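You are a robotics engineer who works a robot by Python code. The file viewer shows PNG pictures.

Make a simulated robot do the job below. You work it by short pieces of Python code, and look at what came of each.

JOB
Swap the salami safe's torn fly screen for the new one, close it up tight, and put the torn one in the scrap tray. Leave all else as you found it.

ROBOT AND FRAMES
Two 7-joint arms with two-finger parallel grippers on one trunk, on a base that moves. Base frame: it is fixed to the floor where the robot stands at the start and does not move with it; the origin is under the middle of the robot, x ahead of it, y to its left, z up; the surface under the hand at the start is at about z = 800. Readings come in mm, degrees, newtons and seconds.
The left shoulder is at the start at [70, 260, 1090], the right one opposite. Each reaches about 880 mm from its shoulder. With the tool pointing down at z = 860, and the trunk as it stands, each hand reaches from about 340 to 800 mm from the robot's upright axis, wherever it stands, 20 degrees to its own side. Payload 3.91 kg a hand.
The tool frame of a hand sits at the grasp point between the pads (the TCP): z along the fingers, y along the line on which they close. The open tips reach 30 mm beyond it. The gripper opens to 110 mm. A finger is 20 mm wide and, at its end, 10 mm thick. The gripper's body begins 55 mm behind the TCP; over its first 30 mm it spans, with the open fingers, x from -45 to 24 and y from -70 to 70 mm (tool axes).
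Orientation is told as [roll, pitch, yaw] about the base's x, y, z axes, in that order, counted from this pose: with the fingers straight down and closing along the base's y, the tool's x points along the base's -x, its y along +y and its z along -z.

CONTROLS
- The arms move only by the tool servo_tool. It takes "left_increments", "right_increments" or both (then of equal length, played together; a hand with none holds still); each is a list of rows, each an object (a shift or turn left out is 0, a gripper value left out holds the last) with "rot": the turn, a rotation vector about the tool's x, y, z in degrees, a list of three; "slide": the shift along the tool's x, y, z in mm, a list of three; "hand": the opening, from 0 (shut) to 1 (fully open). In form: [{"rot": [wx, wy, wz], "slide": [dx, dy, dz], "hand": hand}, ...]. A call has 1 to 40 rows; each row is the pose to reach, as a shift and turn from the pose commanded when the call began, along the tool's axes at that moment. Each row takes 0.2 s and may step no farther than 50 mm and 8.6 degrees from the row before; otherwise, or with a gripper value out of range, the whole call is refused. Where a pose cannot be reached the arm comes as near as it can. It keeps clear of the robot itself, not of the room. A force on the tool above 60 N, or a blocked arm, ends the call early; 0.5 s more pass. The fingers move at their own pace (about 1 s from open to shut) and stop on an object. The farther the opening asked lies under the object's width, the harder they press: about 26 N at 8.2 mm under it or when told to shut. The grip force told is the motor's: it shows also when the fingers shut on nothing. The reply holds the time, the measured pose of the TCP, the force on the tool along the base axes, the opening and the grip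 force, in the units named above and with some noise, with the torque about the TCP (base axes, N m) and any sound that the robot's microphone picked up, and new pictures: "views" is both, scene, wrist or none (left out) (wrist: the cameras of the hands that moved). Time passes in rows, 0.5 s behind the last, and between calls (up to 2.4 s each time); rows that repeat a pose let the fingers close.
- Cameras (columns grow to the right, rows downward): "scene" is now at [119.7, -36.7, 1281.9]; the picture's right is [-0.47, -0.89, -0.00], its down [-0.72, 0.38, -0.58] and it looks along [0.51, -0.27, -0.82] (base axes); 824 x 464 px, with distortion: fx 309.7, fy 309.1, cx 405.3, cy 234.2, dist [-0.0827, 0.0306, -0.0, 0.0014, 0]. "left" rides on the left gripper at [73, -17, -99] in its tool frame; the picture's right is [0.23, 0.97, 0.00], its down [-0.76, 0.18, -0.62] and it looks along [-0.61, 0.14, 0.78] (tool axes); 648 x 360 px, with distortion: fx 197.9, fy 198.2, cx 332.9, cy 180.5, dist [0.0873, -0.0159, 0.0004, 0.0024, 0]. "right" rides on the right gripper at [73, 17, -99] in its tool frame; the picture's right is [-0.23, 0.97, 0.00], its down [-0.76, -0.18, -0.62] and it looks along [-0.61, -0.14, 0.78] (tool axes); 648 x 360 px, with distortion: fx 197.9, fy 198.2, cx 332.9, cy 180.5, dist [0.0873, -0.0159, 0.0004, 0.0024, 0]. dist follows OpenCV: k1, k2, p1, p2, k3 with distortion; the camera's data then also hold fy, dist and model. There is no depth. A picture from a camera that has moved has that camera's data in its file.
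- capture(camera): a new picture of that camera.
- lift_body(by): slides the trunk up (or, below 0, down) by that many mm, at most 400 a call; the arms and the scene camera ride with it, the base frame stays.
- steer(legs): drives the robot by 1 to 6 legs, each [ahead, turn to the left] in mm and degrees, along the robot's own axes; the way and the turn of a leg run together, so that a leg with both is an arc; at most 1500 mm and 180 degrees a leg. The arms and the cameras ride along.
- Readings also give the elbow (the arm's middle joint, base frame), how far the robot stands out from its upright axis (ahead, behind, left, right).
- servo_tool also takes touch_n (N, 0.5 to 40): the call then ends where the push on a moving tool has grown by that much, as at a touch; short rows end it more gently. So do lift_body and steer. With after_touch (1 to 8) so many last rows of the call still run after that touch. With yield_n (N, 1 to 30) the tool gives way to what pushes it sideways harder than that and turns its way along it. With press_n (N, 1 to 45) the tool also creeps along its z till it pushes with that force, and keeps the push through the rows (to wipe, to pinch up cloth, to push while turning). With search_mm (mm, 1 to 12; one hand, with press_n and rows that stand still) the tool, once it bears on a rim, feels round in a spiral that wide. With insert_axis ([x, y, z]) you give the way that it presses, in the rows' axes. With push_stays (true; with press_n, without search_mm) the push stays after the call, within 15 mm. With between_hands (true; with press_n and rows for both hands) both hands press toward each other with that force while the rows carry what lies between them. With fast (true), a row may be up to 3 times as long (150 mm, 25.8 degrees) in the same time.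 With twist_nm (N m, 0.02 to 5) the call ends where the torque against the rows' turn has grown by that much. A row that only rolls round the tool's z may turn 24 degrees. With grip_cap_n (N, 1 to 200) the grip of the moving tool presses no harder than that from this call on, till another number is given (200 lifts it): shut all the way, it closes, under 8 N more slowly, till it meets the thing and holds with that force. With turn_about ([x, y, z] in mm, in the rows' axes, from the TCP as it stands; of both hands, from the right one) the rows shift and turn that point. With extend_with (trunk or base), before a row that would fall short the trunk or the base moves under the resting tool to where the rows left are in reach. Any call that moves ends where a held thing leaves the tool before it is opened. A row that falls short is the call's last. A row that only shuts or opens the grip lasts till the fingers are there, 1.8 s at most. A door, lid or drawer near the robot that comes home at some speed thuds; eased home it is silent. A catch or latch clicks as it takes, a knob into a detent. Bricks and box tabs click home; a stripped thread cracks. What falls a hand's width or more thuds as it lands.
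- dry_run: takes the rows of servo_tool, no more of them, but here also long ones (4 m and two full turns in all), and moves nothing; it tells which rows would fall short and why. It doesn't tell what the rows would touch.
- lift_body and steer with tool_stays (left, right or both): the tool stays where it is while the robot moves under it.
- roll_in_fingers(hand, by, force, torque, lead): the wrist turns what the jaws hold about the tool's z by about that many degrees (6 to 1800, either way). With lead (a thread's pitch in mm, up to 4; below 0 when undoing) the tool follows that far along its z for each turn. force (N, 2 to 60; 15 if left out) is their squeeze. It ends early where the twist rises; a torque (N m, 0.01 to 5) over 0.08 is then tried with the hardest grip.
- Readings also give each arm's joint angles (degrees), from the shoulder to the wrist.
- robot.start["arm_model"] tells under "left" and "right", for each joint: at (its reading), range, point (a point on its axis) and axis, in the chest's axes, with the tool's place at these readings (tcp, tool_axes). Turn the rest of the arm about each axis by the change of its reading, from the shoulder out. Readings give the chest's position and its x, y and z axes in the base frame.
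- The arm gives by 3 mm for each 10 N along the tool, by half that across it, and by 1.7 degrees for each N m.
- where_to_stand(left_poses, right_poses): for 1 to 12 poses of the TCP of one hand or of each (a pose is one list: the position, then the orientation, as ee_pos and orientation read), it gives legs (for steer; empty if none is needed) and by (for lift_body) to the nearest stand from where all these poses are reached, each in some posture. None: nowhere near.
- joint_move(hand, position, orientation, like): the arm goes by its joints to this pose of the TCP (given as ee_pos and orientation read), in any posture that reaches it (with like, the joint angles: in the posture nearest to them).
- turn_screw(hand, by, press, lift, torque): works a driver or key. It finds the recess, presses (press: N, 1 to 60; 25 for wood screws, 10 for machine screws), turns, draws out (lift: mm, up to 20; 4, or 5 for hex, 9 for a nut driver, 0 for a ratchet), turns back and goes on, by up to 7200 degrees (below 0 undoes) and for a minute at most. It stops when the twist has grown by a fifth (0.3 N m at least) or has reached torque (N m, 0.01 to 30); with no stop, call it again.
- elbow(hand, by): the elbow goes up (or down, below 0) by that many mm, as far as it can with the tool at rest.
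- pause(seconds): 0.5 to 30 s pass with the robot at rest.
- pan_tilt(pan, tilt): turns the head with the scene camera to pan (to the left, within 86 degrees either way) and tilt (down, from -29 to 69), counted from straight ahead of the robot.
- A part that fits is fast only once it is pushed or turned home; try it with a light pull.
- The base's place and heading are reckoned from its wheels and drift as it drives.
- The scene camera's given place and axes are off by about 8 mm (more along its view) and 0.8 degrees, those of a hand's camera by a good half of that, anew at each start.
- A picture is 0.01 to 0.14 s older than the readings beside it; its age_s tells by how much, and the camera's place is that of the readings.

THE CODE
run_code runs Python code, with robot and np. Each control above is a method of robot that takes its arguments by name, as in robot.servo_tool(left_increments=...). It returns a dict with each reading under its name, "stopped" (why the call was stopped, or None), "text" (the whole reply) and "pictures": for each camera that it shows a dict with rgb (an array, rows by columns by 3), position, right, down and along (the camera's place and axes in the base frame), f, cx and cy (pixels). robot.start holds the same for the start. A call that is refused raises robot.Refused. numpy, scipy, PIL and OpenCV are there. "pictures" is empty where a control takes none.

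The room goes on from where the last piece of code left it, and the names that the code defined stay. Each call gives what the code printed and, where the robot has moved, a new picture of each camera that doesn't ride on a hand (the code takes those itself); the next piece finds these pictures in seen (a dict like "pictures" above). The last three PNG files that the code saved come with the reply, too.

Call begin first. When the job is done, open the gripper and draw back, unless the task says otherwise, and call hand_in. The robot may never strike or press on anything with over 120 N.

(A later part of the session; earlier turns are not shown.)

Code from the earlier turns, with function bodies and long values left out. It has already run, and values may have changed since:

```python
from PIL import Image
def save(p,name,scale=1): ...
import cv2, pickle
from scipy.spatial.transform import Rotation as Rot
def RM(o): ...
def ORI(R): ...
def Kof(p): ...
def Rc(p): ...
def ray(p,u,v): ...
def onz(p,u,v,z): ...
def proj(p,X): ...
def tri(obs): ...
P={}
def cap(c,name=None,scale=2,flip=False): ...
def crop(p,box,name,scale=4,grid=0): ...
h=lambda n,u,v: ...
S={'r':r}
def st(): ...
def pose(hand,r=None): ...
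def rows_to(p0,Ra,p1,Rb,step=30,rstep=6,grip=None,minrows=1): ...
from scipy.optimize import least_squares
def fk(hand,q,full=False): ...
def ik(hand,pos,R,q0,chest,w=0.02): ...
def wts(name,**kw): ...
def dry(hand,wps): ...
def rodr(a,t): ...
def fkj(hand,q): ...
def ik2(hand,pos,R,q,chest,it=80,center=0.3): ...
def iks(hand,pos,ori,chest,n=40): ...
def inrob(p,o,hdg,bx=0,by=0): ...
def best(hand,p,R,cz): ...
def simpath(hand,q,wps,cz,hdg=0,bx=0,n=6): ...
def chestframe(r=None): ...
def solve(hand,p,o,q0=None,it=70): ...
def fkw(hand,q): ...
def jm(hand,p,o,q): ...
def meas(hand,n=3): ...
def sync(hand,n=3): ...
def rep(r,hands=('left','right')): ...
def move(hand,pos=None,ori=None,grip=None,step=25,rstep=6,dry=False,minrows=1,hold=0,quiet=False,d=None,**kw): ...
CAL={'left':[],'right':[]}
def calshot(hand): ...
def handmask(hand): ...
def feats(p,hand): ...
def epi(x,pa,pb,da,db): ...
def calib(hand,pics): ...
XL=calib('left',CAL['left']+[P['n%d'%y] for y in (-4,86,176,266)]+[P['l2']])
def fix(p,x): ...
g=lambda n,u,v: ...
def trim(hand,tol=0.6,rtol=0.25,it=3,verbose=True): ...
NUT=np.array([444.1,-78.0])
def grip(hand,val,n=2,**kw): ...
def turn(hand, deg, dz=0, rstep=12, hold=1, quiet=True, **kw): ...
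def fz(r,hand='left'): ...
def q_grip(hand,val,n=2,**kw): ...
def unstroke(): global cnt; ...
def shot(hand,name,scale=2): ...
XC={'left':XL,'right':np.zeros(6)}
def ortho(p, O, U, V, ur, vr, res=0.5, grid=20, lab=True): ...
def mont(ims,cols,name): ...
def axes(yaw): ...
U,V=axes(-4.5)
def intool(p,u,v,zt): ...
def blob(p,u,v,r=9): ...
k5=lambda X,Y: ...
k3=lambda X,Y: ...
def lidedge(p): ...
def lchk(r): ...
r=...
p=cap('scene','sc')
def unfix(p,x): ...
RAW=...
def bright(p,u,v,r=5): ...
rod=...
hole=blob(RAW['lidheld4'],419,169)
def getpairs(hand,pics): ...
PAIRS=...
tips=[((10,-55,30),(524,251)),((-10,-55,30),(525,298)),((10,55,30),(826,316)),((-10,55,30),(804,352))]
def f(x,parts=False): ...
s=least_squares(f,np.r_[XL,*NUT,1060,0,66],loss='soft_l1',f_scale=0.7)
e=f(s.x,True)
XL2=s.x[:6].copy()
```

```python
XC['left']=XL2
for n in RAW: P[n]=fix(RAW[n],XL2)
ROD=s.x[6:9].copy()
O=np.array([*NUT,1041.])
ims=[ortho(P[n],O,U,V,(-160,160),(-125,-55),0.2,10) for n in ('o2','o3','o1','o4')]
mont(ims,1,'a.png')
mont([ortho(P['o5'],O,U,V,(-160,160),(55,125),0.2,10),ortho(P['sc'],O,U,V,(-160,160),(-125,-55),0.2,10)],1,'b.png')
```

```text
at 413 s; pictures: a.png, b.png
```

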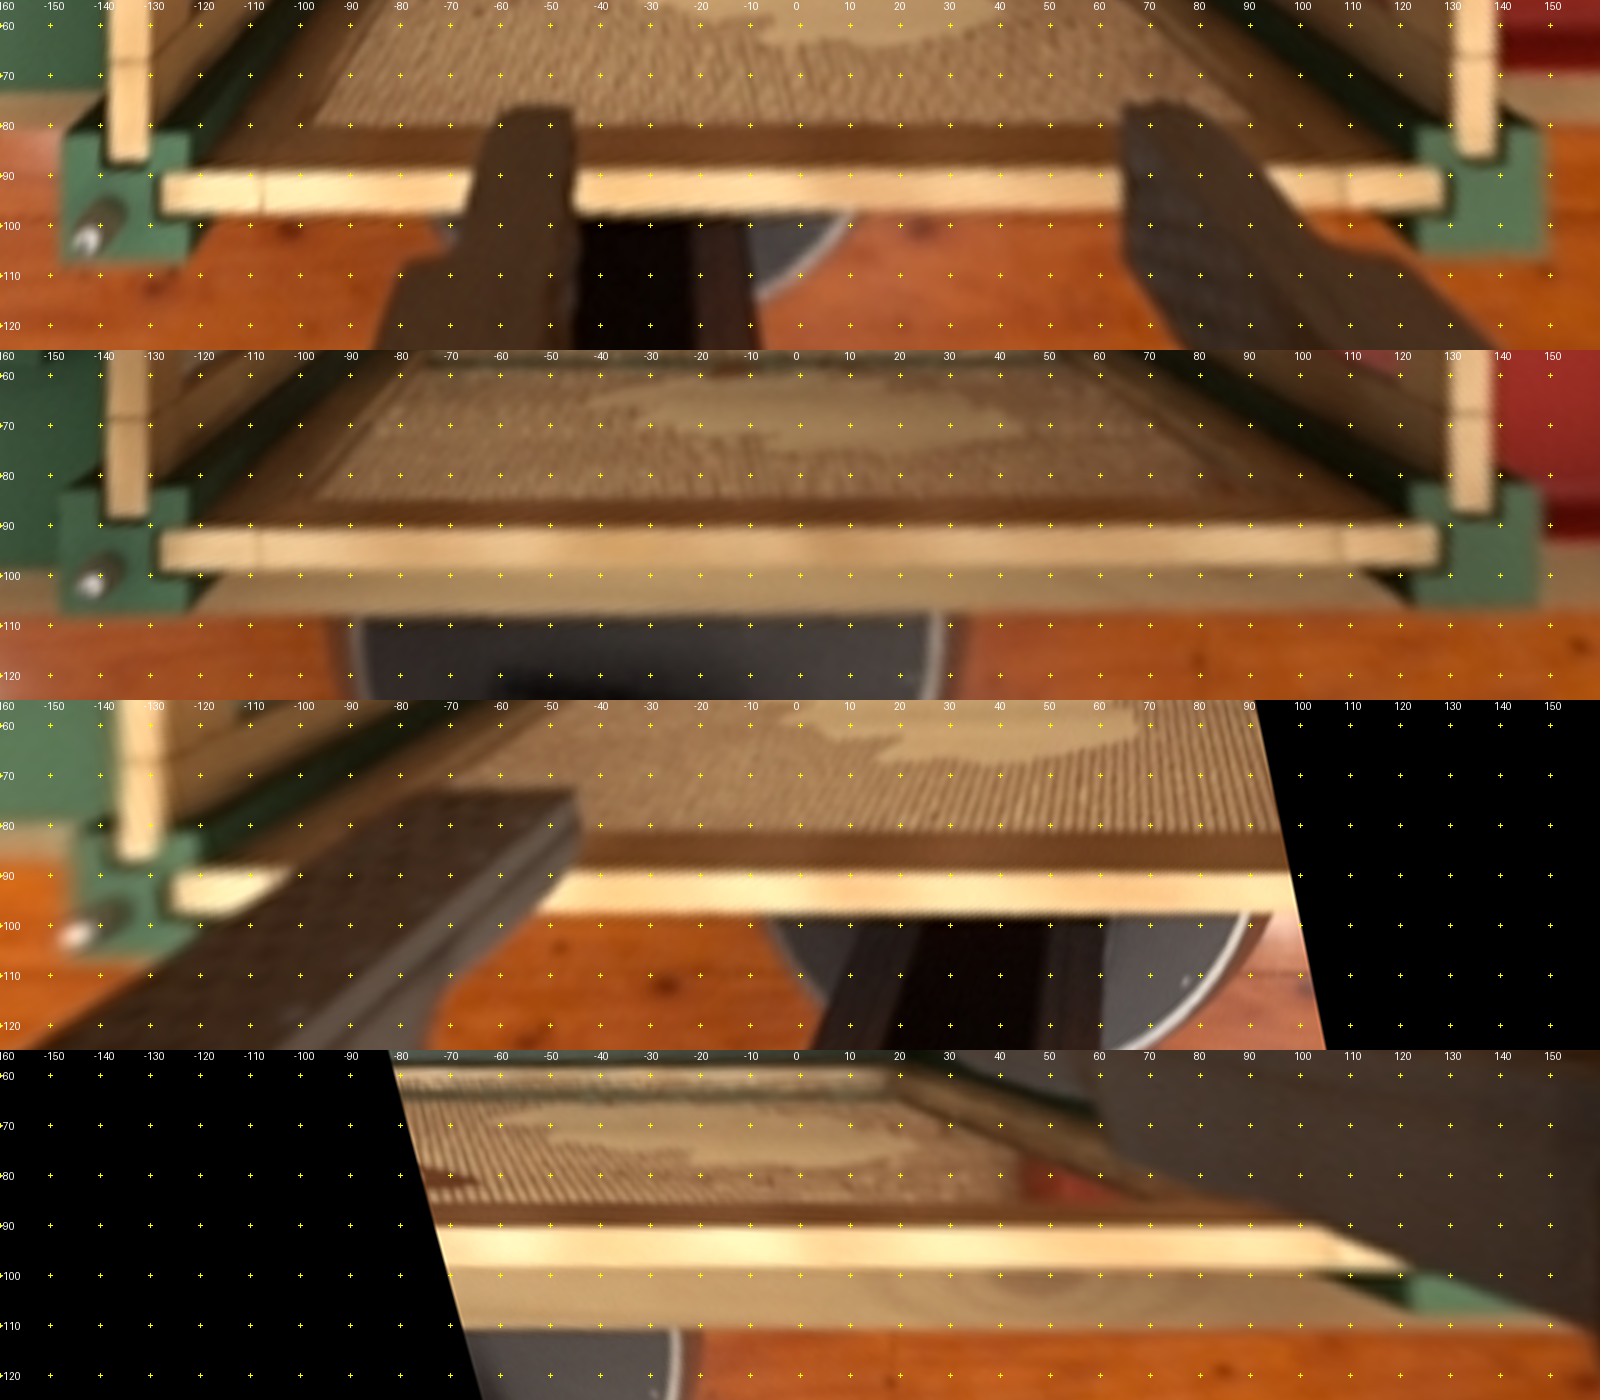

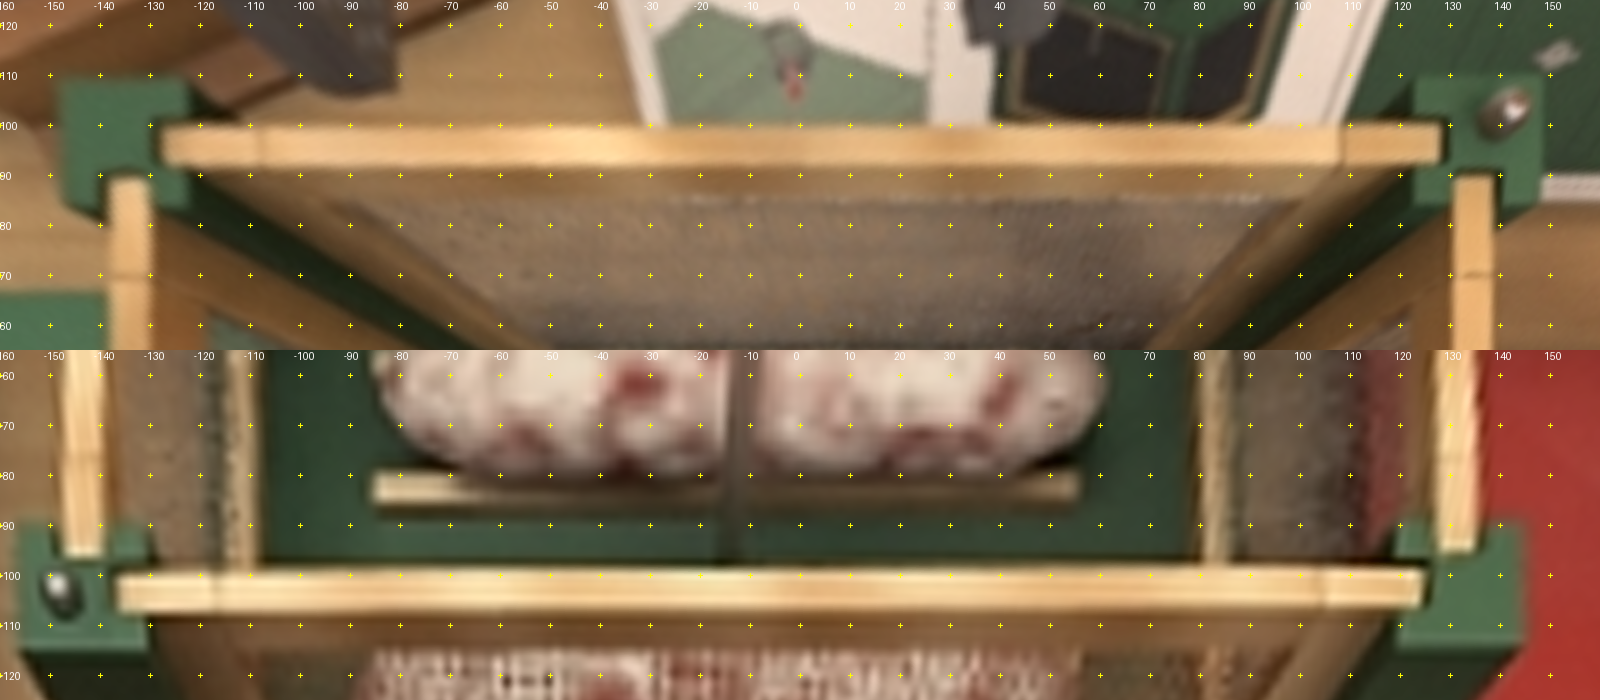

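```python
move('left',[520,200,1200],[0,0,90],quiet=True)
print(sync('right',2))
RR={}
def rshot(n):
    shot('right',n,0);RR[n]=CAL['right'][-1]
for n,p,o in [('t1',[400,-400,1100],[0,0,86]),('t2',[400,-420,1150],[0,0,40]),('t3',[420,-420,1100],[0,0,-4]),('t4',[450,-330,1170],[0,0,20]),('t5',[450,-220,1170],[0,0,55]),('t6',[445,-120,1170],[0,0,86]),('t7',[400,-100,1200],[0,0,120]),('t8',[360,-90,1150],[0,0,86])]:
    move('right',p,o,quiet=True,grip=1.0);rshot(n);print(n,S['r']['right_ee_pos'],np.round(S['r']['right_joint angles']))
mont([Image.fromarray(P['t%d'%i]['rgb']) for i in range(1,9)],2,'a.png')
```

```text
(array([ 428.9, -418.7, 1059.8]), array([ 0.3,  0. , 85.9]), array([0.1, 0.1, 0. ]))
t1 [401.6, -396.5, 1095.6] [ 115.   36. -124.  113.  -65.   11.   62.]
t2 [400.3, -419.6, 1148.7] [ 119.   40. -120.  112.  -72.   17.  104.]
t3 [421.0, -418.1, 1100.5] [ 112.   38. -120.  106.  -70.   12.  145.]
t4 [451.8, -330.2, 1167.5] [ 117.   26. -115.  104.  -72.   21.  132.]
t5 [450.9, -218.4, 1167.4] [ 118.   13. -112.  105.  -68.   22.  112.]
t6 [443.3, -118.9, 1170.1] [ 119.   -1. -110.  102.  -65.   25.   91.]
t7 [400.4, -98.2, 1198.6] [ 125.   -1. -107.  110.  -61.   27.   68.]
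t8 [361.3, -88.9, 1150.4] [ 118.   -2. -105.  118.  -62.   18.  110.]
at 436 s; pictures: scene, a.png
```

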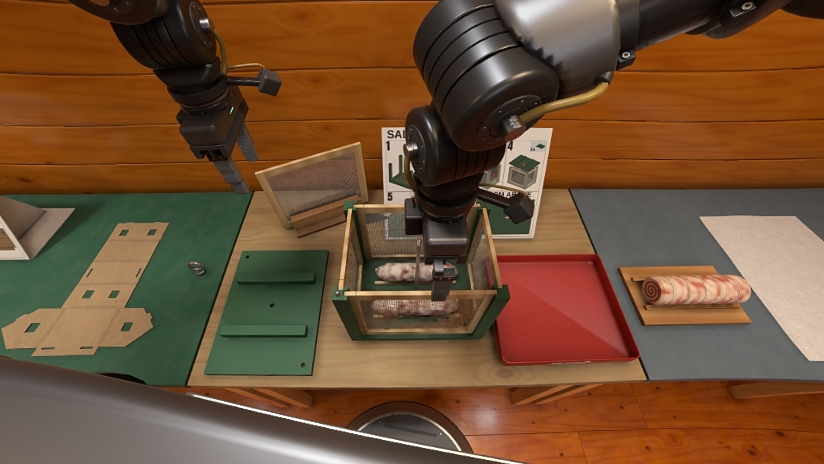

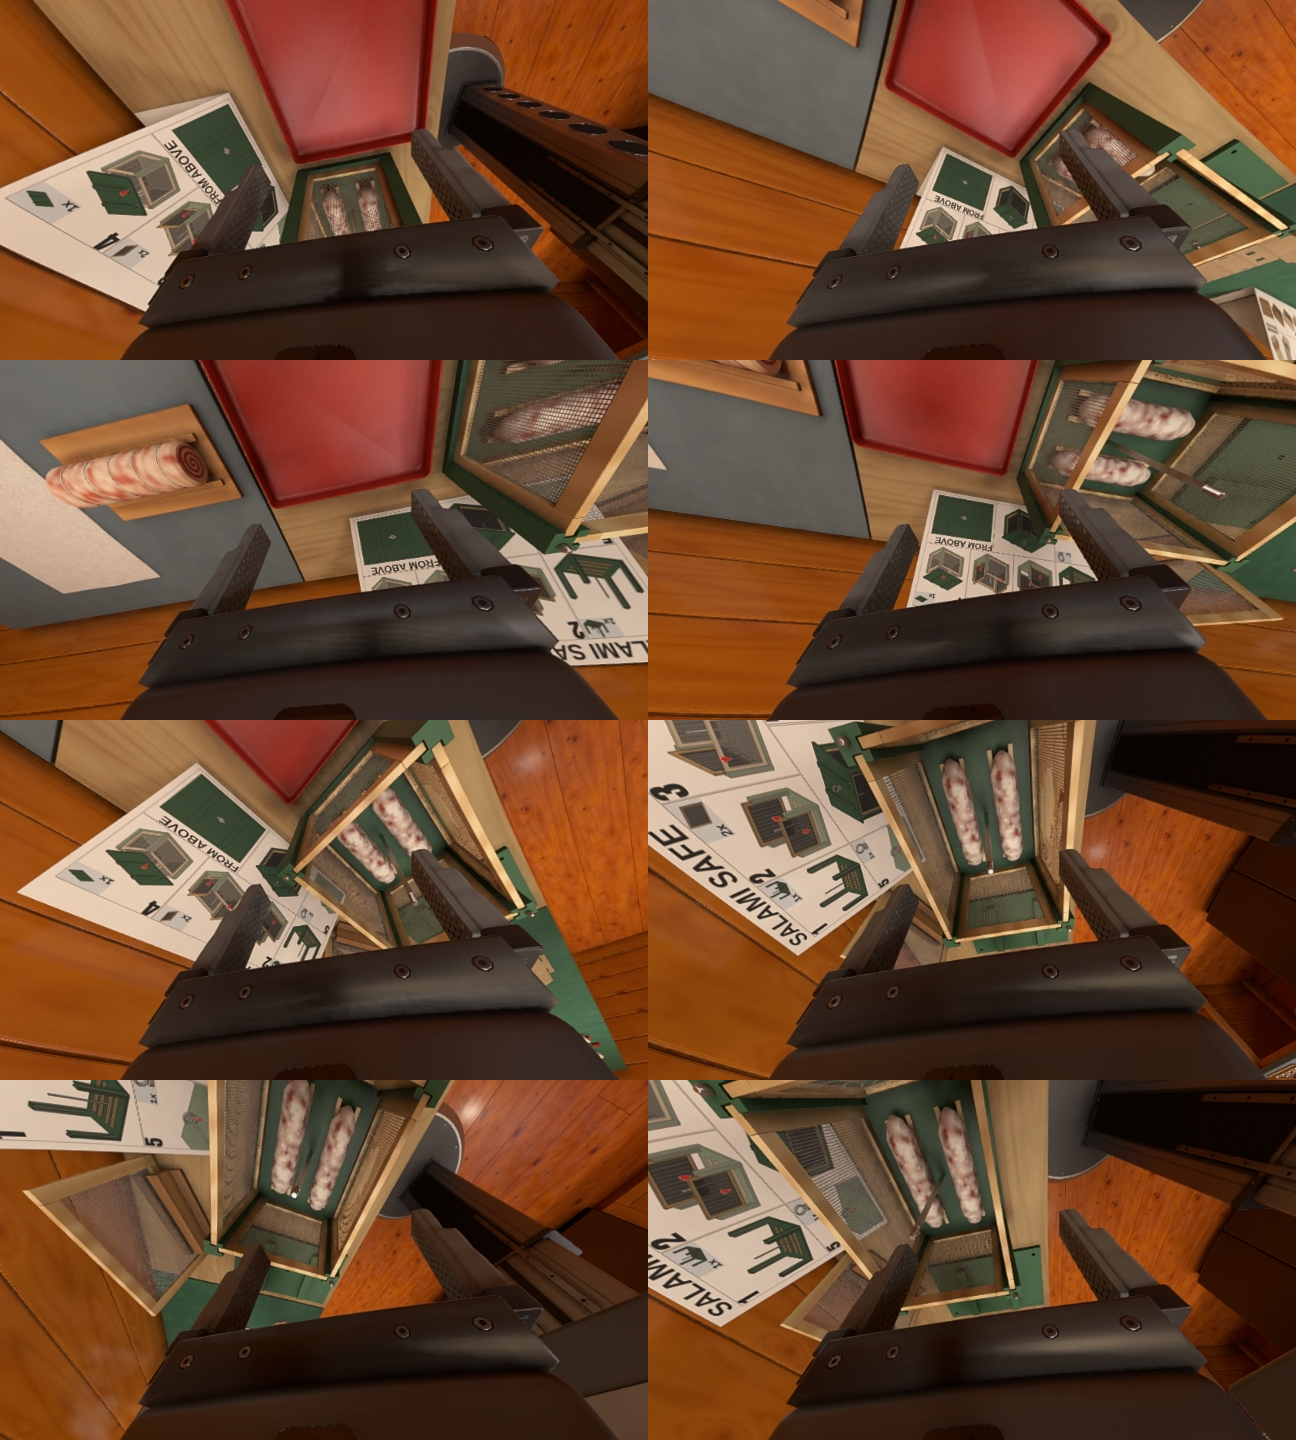

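```python
PR=getpairs('right',[RR['t%d'%i] for i in range(1,9)]);print(len(PR))
rodR=[(n,bright(RR[n],*uv,4)) for n,uv in [('t6',(343,151)),('t7',(294,115))]]+[('t4',(574,134))]
tipsR=[((10,55,30),(823,262)),((10,-55,30),(521,328)),((-10,-55,30),(541,365)),((-10,55,30),(822,304))]
def fr(x,parts=False):
    e1=np.concatenate([epi(x,*q) for q in PR])*0.7
    e2=np.concatenate([(proj(fix(RR[n],x),x[6:9])[0]-uv)*(1 if n!='t4' else .4) for n,uv in rodR])
    p=fix(RR['t1'],x);t,R=RR['t1']['tcp']
    e3=np.concatenate([proj(p,t+R@np.array(a))[0]-(np.array(b)+.5)/2+.5 for a,b in tipsR])*0.5
    e5=np.r_[(x[6:9]-ROD)/2,x[:3]/5,x[3:6]/0.5]
    return (e1,e2,e3,e5) if parts else np.concatenate([e1,e2,e3,e5])
s=least_squares(fr,np.r_[np.zeros(6),ROD],loss='soft_l1',f_scale=0.7)
print(np.round(s.x,2).tolist());e=fr(s.x,True);print(np.median(np.abs(e[0])),[np.round(x,1) for x in e[1:]])
XC['right']=s.x[:6].copy()
for n in RR:P[n]=fix(RR[n],XC['right'])
ims=[ortho(P[n],[380,-410,822],U,V,(-200,200),(-180,180),0.6,20) for n in ('t1','t2','t3','sc')]
mont(ims,2,'a.png')
mont([ortho(P[n],O,U,V,(-160,160),(-125,-55),0.2,10) for n in ('t6','t7','t8','t5')],1,'b.png')
```

```text
14
[0.34, -2.16, 1.55, 0.88, -0.09, 0.21, 443.97, -77.82, 1059.81]
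0.2340855350275617 [array([-0.7, -0. , -0. , -0.4,  2.8, -0. ]), array([-1. , -0.9, -1.6, -1.2, -0.8, -0.2, -0.9,  1.4]), array([-0.6,  0.3, -0.3,  0.1, -0.4,  0.3,  1.8, -0.2,  0.4])]
at 436 s; pictures: a.png, b.png
```

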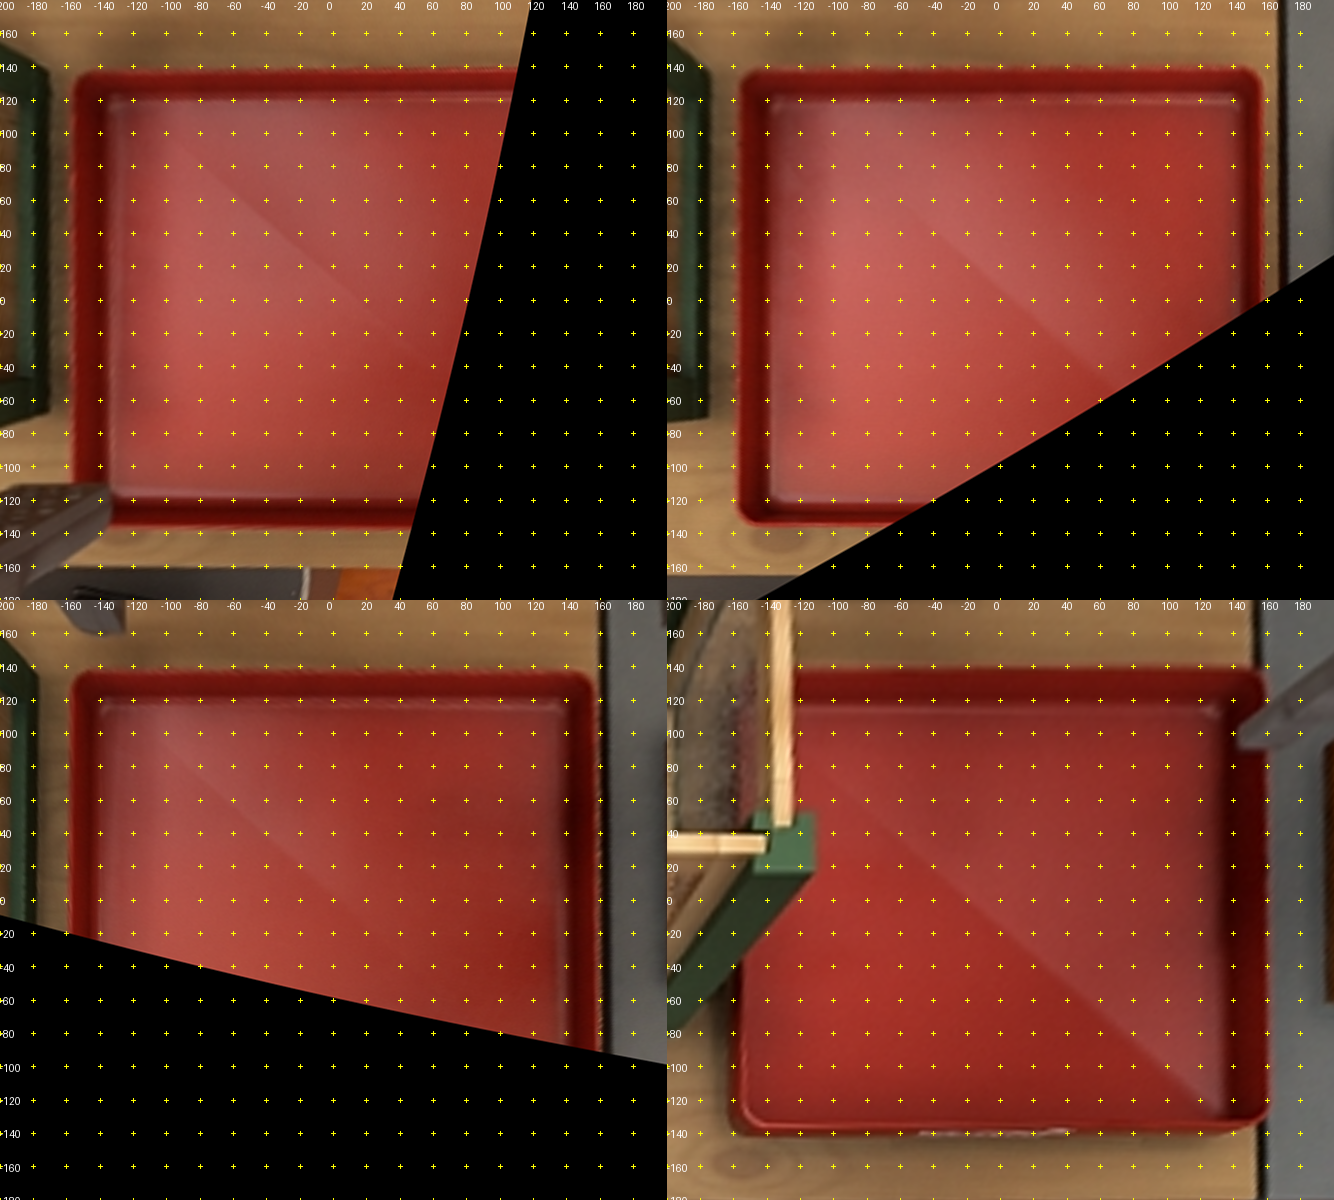

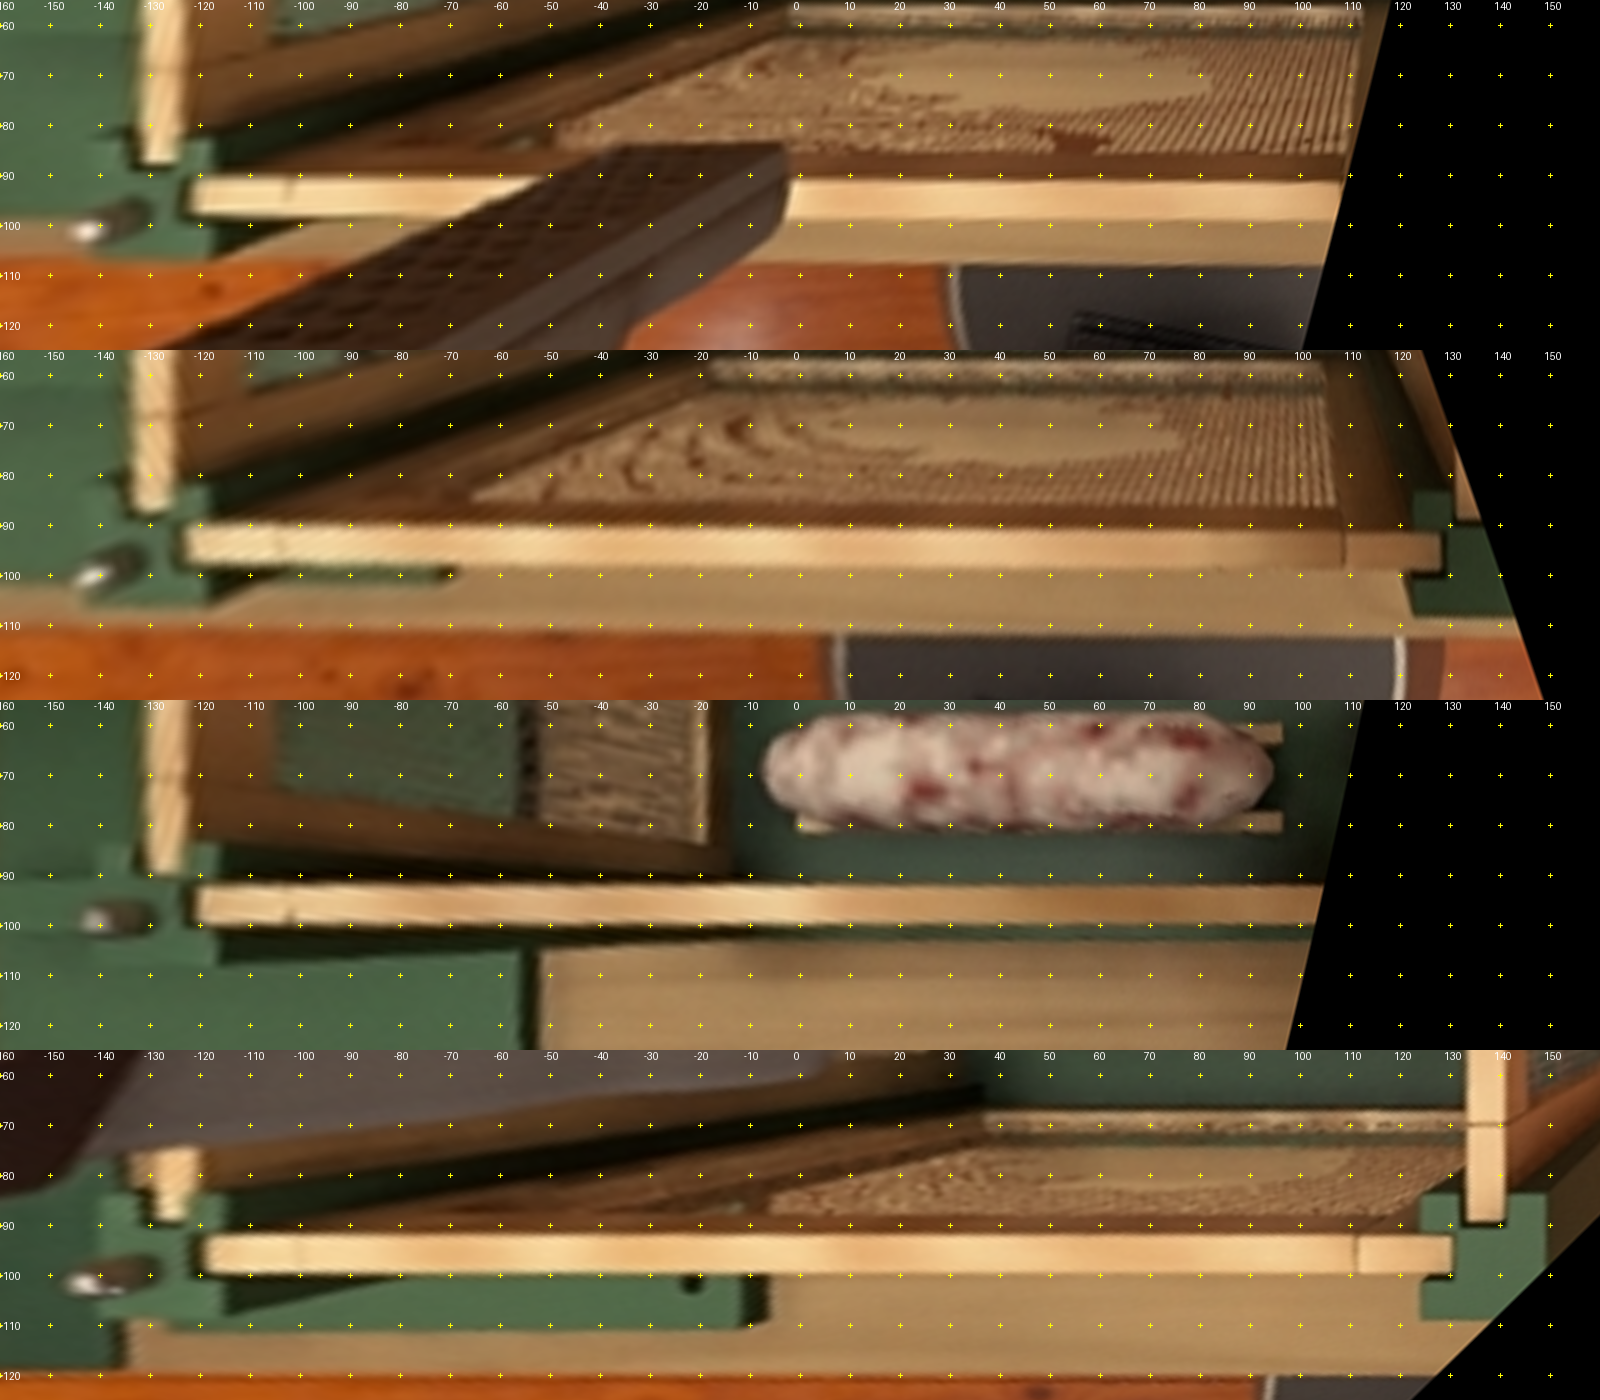

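```python
SLOT=np.array([*NUT,0])+V*(-94.5)
print(SLOT)
move('right',[SLOT[0],SLOT[1],1090],[0,0,85.7],grip=0.28,quiet=True);trim('right',it=2)
shot('right','g0')
r=move('right',[SLOT[0],SLOT[1],1042],step=6,touch_n=4);trim('right',it=2)
shot('right','g1');
```

```text
[349.9 -70.6   0. ]
 trim 2 err [ 1.1  0.  -0.5] [0.0, 0.2, 0.1] F [0.6, 0.8, 0.0] T [0.0, -0.03, 0.04]
right pos [ 350.4  -68.1 1045.3] ori [ 0.1 -0.2 85.8] F [0.2 0.3 0.2] T [-0.01, 0.01, -0.01] open 31.0 grip 0.1 q [ 106   -9 -113  115  -60    4  112]
 trim 2 err [ 0.2 -0.8  1.2] [-0.2, 0.2, -0.4] F [-1.6, 0.3, -0.1] T [0.01, -0.01, -0.02]
at 446 s; pictures: scene, g0.png, g1.png
```

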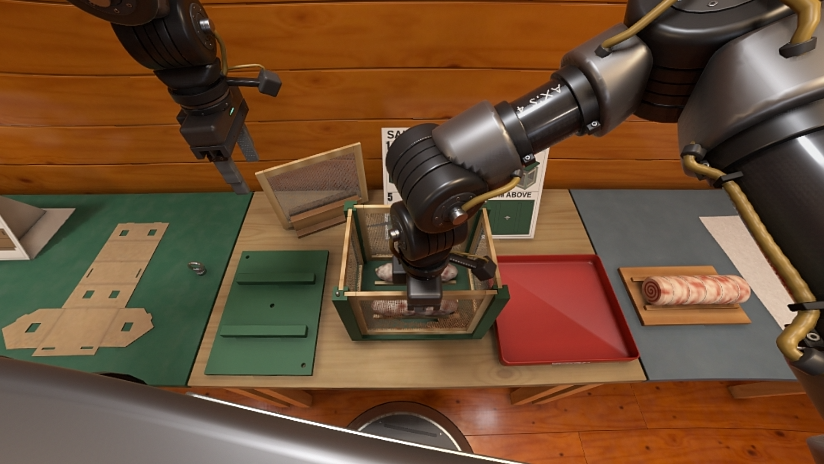

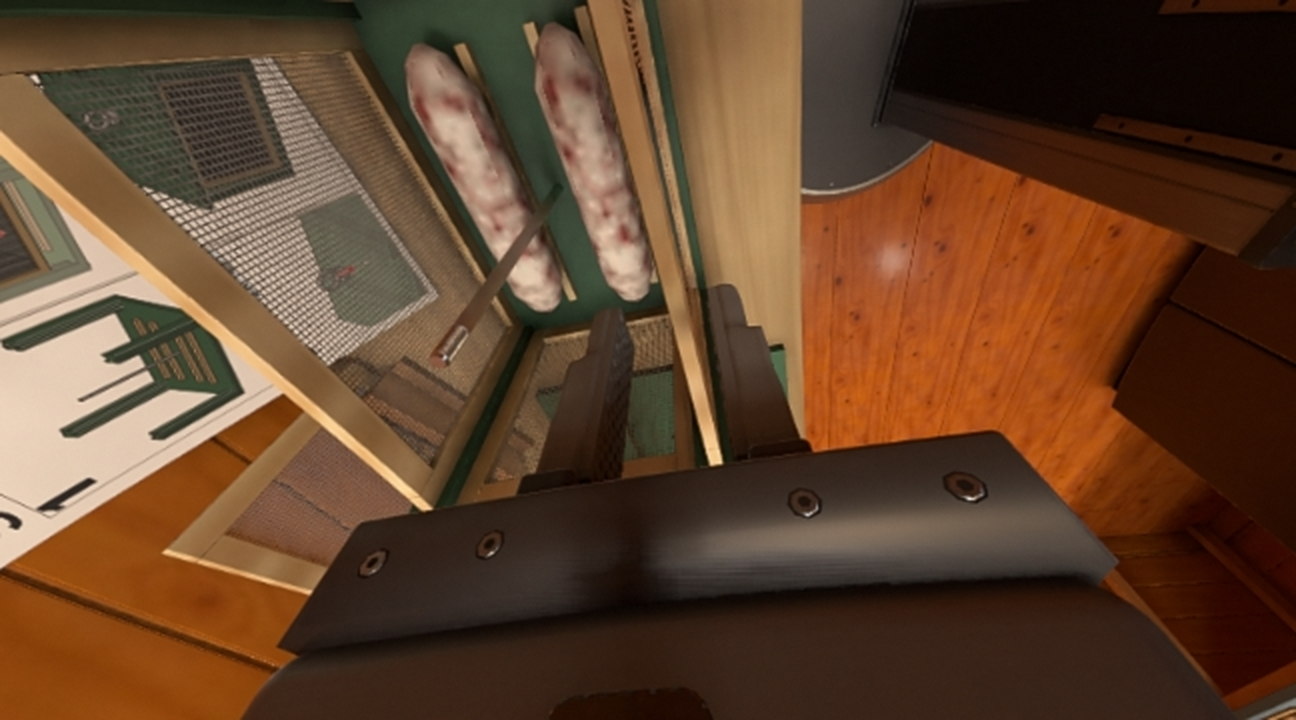

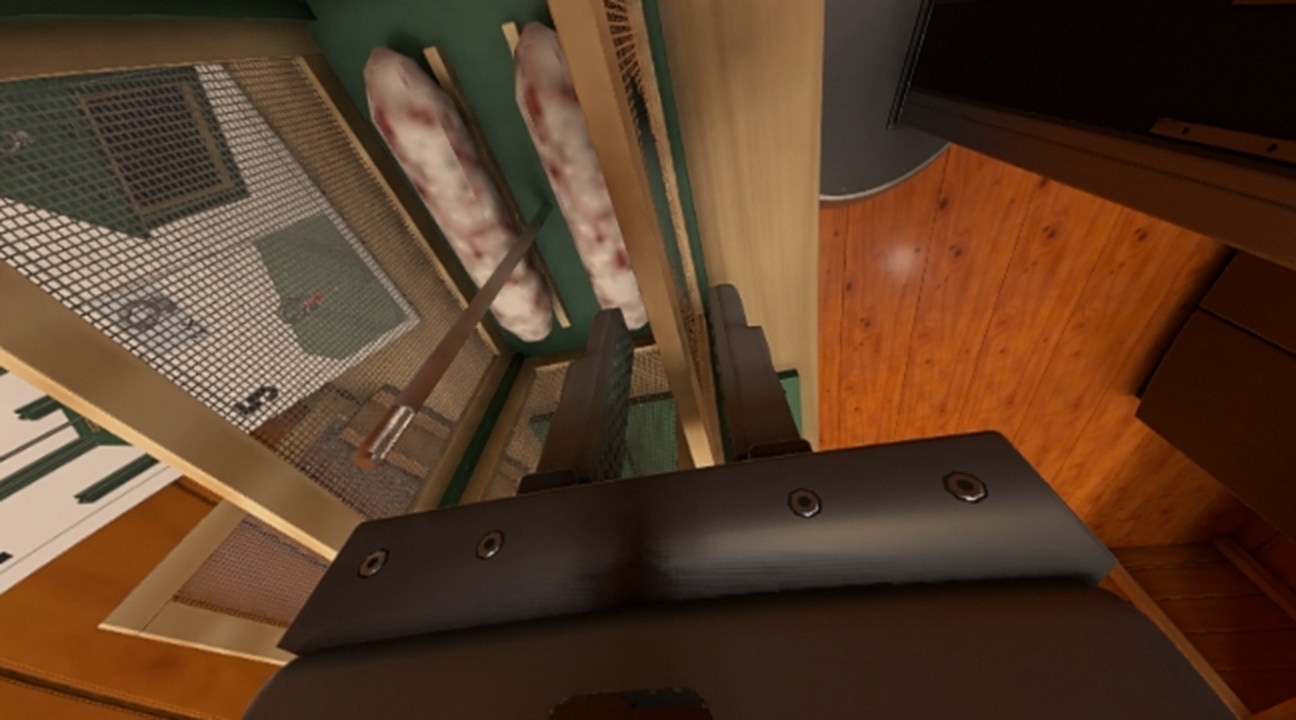

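```python
grip('right',0,4)
r=robot.pause(seconds=1);rep(r,('right',))
RSLOT=pose('right')
move('right',d=[0,0,220],dry=True)
for dz in (3,7,20):
    r=move('right',d=[0,0,dz],step=2 if dz<10 else 4,hold=2,touch_n=10)
    if r['stopped']:break
shot('right','g2');
```

```text
right pos [ 348.3  -70.3 1042.1] ori [-0.2 -0.2 85.4] F [-0.5 -0.7 -0.5] T [-0.02, 0.01, 0.09] open 7.3 grip 26.1 q [ 106   -9 -114  116  -60    3  113]
right pos [ 348.3  -70.3 1042.1] ori [-0.2 -0.2 85.4] F [-0.4 -0.4  0.3] T [-0.01, 0.05, 0.03] open 7.3 grip 26.2 q [ 106   -9 -114  116  -60    3  113]
every row is in reach
right pos [ 348.8  -70.5 1044.4] ori [-0.2 -0.2 85.4] F [-3.3  0.4 -1.8] T [0.02, 0.08, 0.06] open 7.3 grip 25.6 q [ 106   -9 -113  116  -60    3  112]
right pos [ 348.4  -70.6 1051.3] ori [-0.2 -0.2 85.4] F [-1.7  0.6 -0.3] T [0.04, 0.06, -0.01] open 7.3 grip 26.1 q [ 107   -9 -112  116  -60    4  113]
right pos [ 348.6  -69.9 1070.2] ori [-0.2 -0.2 85.4] F [-0.7  0.  -1.5] T [-0.02, 0.12, 0.03] open 7.3 grip 26.1 q [ 109   -8 -110  117  -61    6  114]
at 453 s; pictures: scene, g2.png
```

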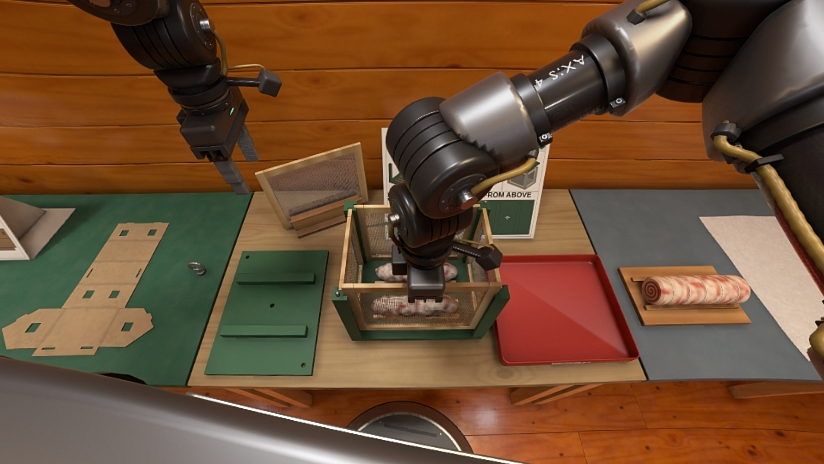

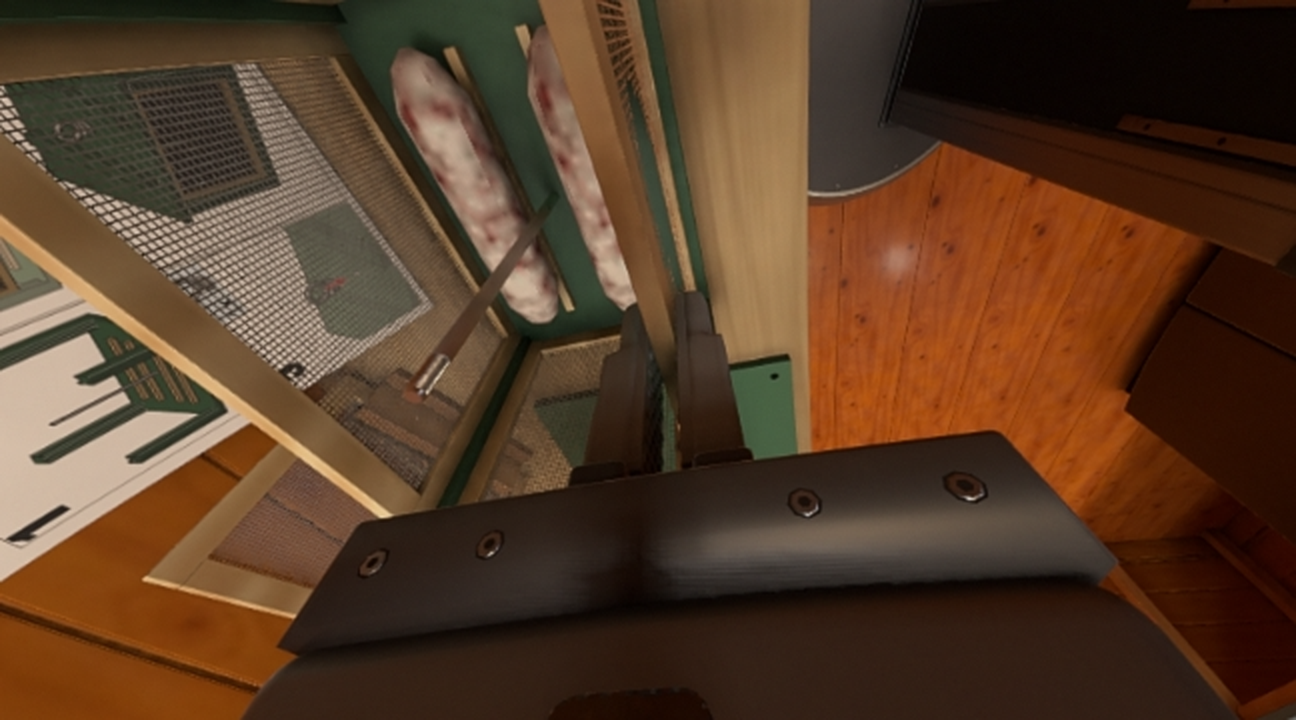

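```python
for dz in (50,50,50,25):
    r=move('right',d=[0,0,dz],step=5,hold=2,touch_n=10)
    if r['stopped']:break
p=cap('scene','ref205');crop(p,(310,180,530,360),'b.png',6)
```

```text
right pos [ 348.2  -70.3 1122.4] ori [-0.2 -0.2 85.3] F [ 0.6  0.4 -0.1] T [0.0, 0.02, 0.02] open 7.3 grip 25.7 q [ 115   -6 -106  119  -62   13  115]
right pos [ 348.2  -70.7 1171.4] ori [-0.3 -0.2 85.4] F [-0.2  0.2 -1. ] T [0.02, 0.07, 0.04] open 7.3 grip 25.9 q [ 120   -4 -101  119  -63   20  114]
right pos [ 348.9  -69.7 1222.3] ori [-0.2 -0.2 85.4] F [-0.4 -1.  -0.7] T [-0.02, 0.09, 0.1] open 7.3 grip 25.9 q [126  -2 -98 117 -64  28 113]
right pos [ 348.7  -70.3 1245.1] ori [-0.3 -0.2 85.3] F [ 0.1  0.4 -0.5] T [0.0, -0.01, 0.04] open 7.3 grip 26.8 q [129  -1 -96 116 -65  31 112]
at 462 s; pictures: scene, ref205.png, b.png
```

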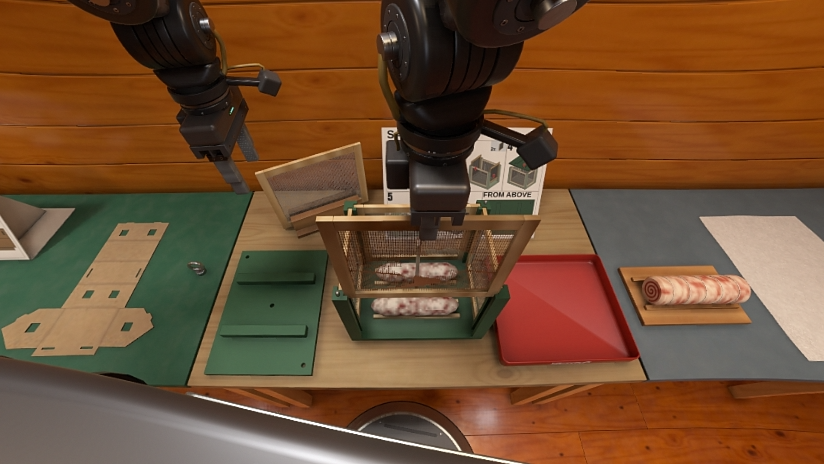

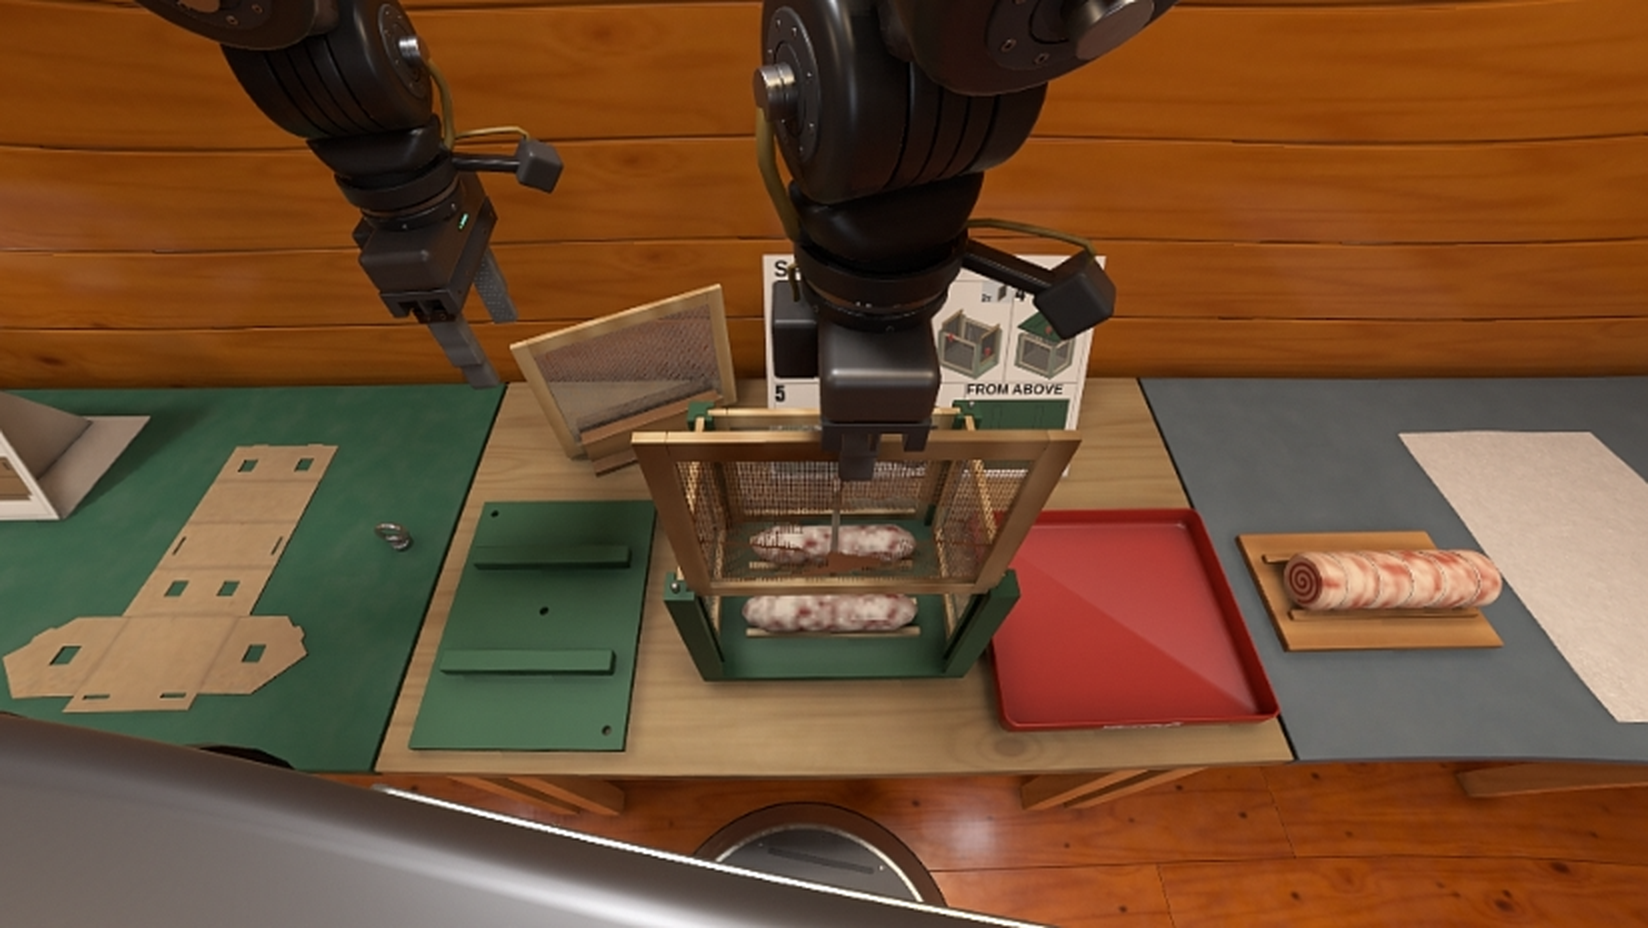

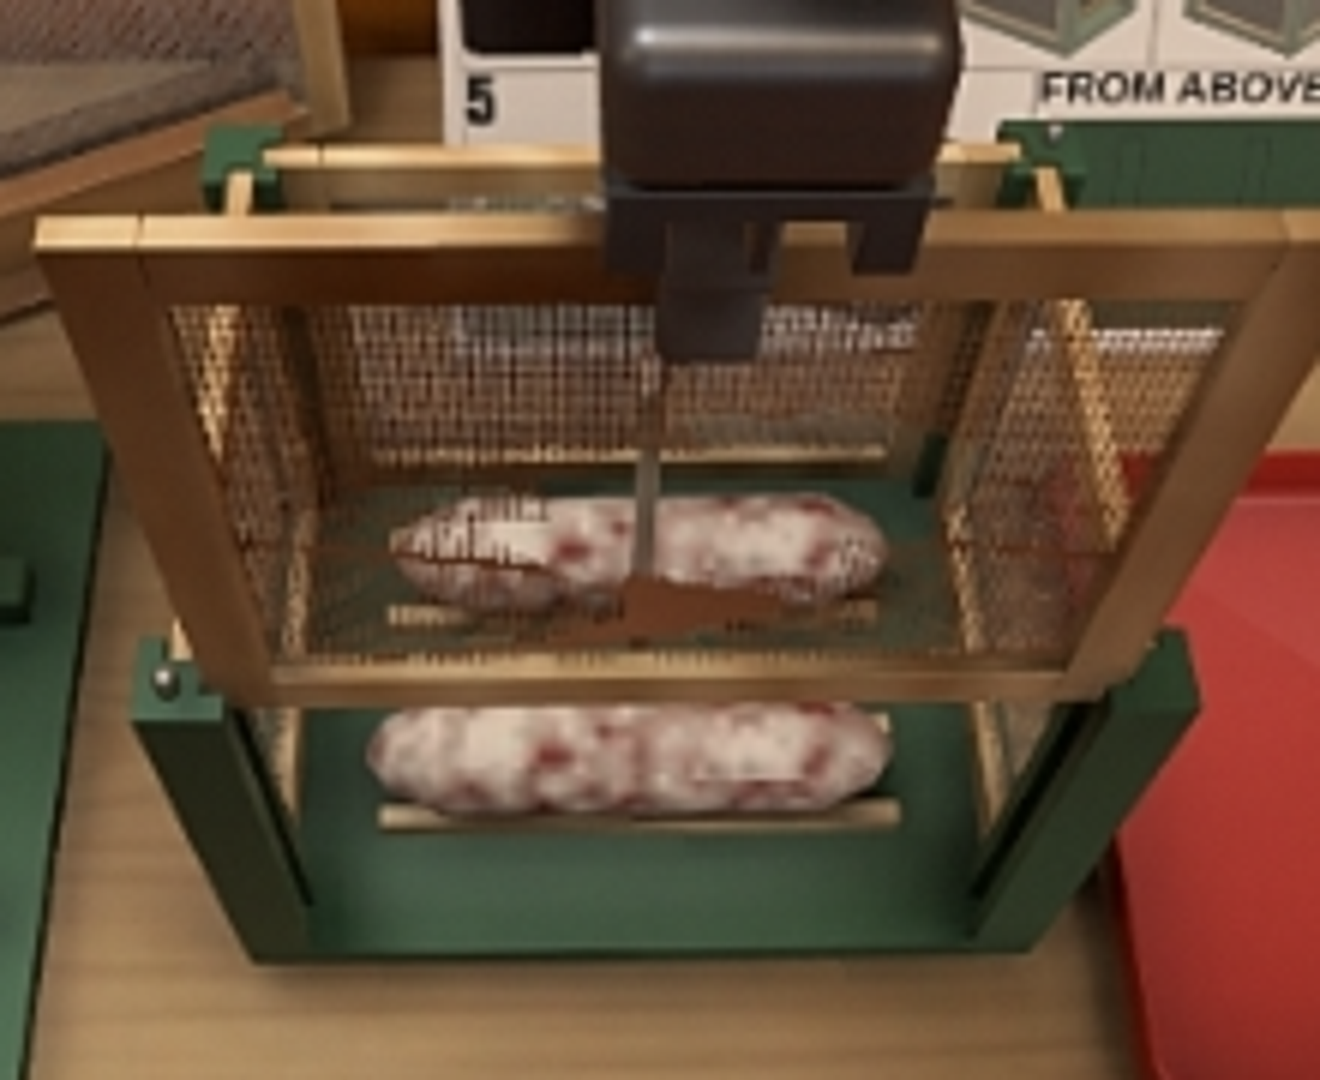

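```python
REF={}
for dz in (10,7,7):
    r=move('right',d=[0,0,dz],step=3,hold=3); p=robot.capture(camera='scene')['pictures']['scene'];REF[round(r['right_ee_pos'][2]-RSLOT[0][2])]=(p,pose('right'))
mont([Image.fromarray(p['rgb']).crop((325,270,520,310)).resize((195*8,320),Image.BICUBIC) for p,_ in REF.values()],1,'a.png');print(REF.keys())
move('right',d=[0,0,40],step=8)
TRAY=np.array([380,-410,0.])+V*2
def laypose(th,vb,zb=804,Hs=222):
    # bottom edge of the screen at v=vb; th = lean from the vertical toward the robot
    R=Rot.from_rotvec(U*th,degrees=True).as_matrix()@RM([0,0,85.5])
    B=TRAY+V*vb+[0,0,zb]
    return B-R[:,2]*Hs,R
q=np.array(S['r']['right_joint angles'])
for th in (0,20,40,55,65,75):
    p,R=laypose(th,112);q,e,m=solve('right',p,R,q);print(th,p,R[:,2],np.round(q),round(e),round(m),fkw('right',q)[2])
```

```text
right pos [ 349.6  -70.5 1255.4] ori [-0.1 -0.2 85.4] F [-0.4 -0.2 -1.1] T [0.0, 0.04, 0.04] open 7.3 grip 25.8 q [130  -1 -95 115 -66  32 111]
right pos [ 347.7  -69.6 1262.5] ori [-0.4 -0.1 85.3] F [ 0.2 -0.1  0. ] T [0.0, 0.03, 0.0] open 7.3 grip 26.2 q [130  -1 -95 115 -66  34 111]
right pos [ 348.3  -71.4 1269.6] ori [-0.4 -0.1 85.3] F [-0.6  0.1 -0.8] T [0.0, 0.02, 0.02] open 7.3 grip 26.1 q [131   0 -94 114 -66  34 110]
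dict_keys([213, 220, 228])
right pos [ 348.1  -69.9 1309.9] ori [-0.3 -0.3 85.3] F [-0.2 -0.3 -0.9] T [0.01, 0.01, -0.06] open 7.3 grip 26.1 q [136   0 -93 111 -67  41 108]
0 [ 493.6 -418.9 1026. ] [ 0.  0. -1.] [  98.   29. -116.   83.  -69.    9.   44.] 0 15 [ 290.3 -512.4 1370.1]
20 [ 418.  -413.  1012.6] [ 0.3 -0.  -0.9] [  90.   48. -105.  117.  -65.  -24.   55.] 0 19 [ 199.  -593.1 1326. ]
40 [ 351.4 -407.7  974.1] [ 0.6 -0.1 -0.8] [ 51.  65. -82. 132. -36. -56.  22.] 0 12 [  61.7 -625.9 1219.7]
55 [ 312.4 -404.7  931.3] [ 0.8 -0.1 -0.6] [  9.  62. -71. 129.  39. -44. -50.] 0 15 [ -42.9 -590.6 1137.8]
65 [ 293.1 -403.2  897.8] [ 0.9 -0.1 -0.4] [ -5.  56. -64. 120.  48. -25. -58.] 0 24 [ -83.6 -556.5 1101.8]
75 [ 279.9 -402.1  861.5] [ 1.  -0.1 -0.3] [-13.  48. -57. 107.  49.  -5. -58.] 0 35 [-111.8 -514.5 1068.4]
at 468 s; pictures: scene, a.png
```

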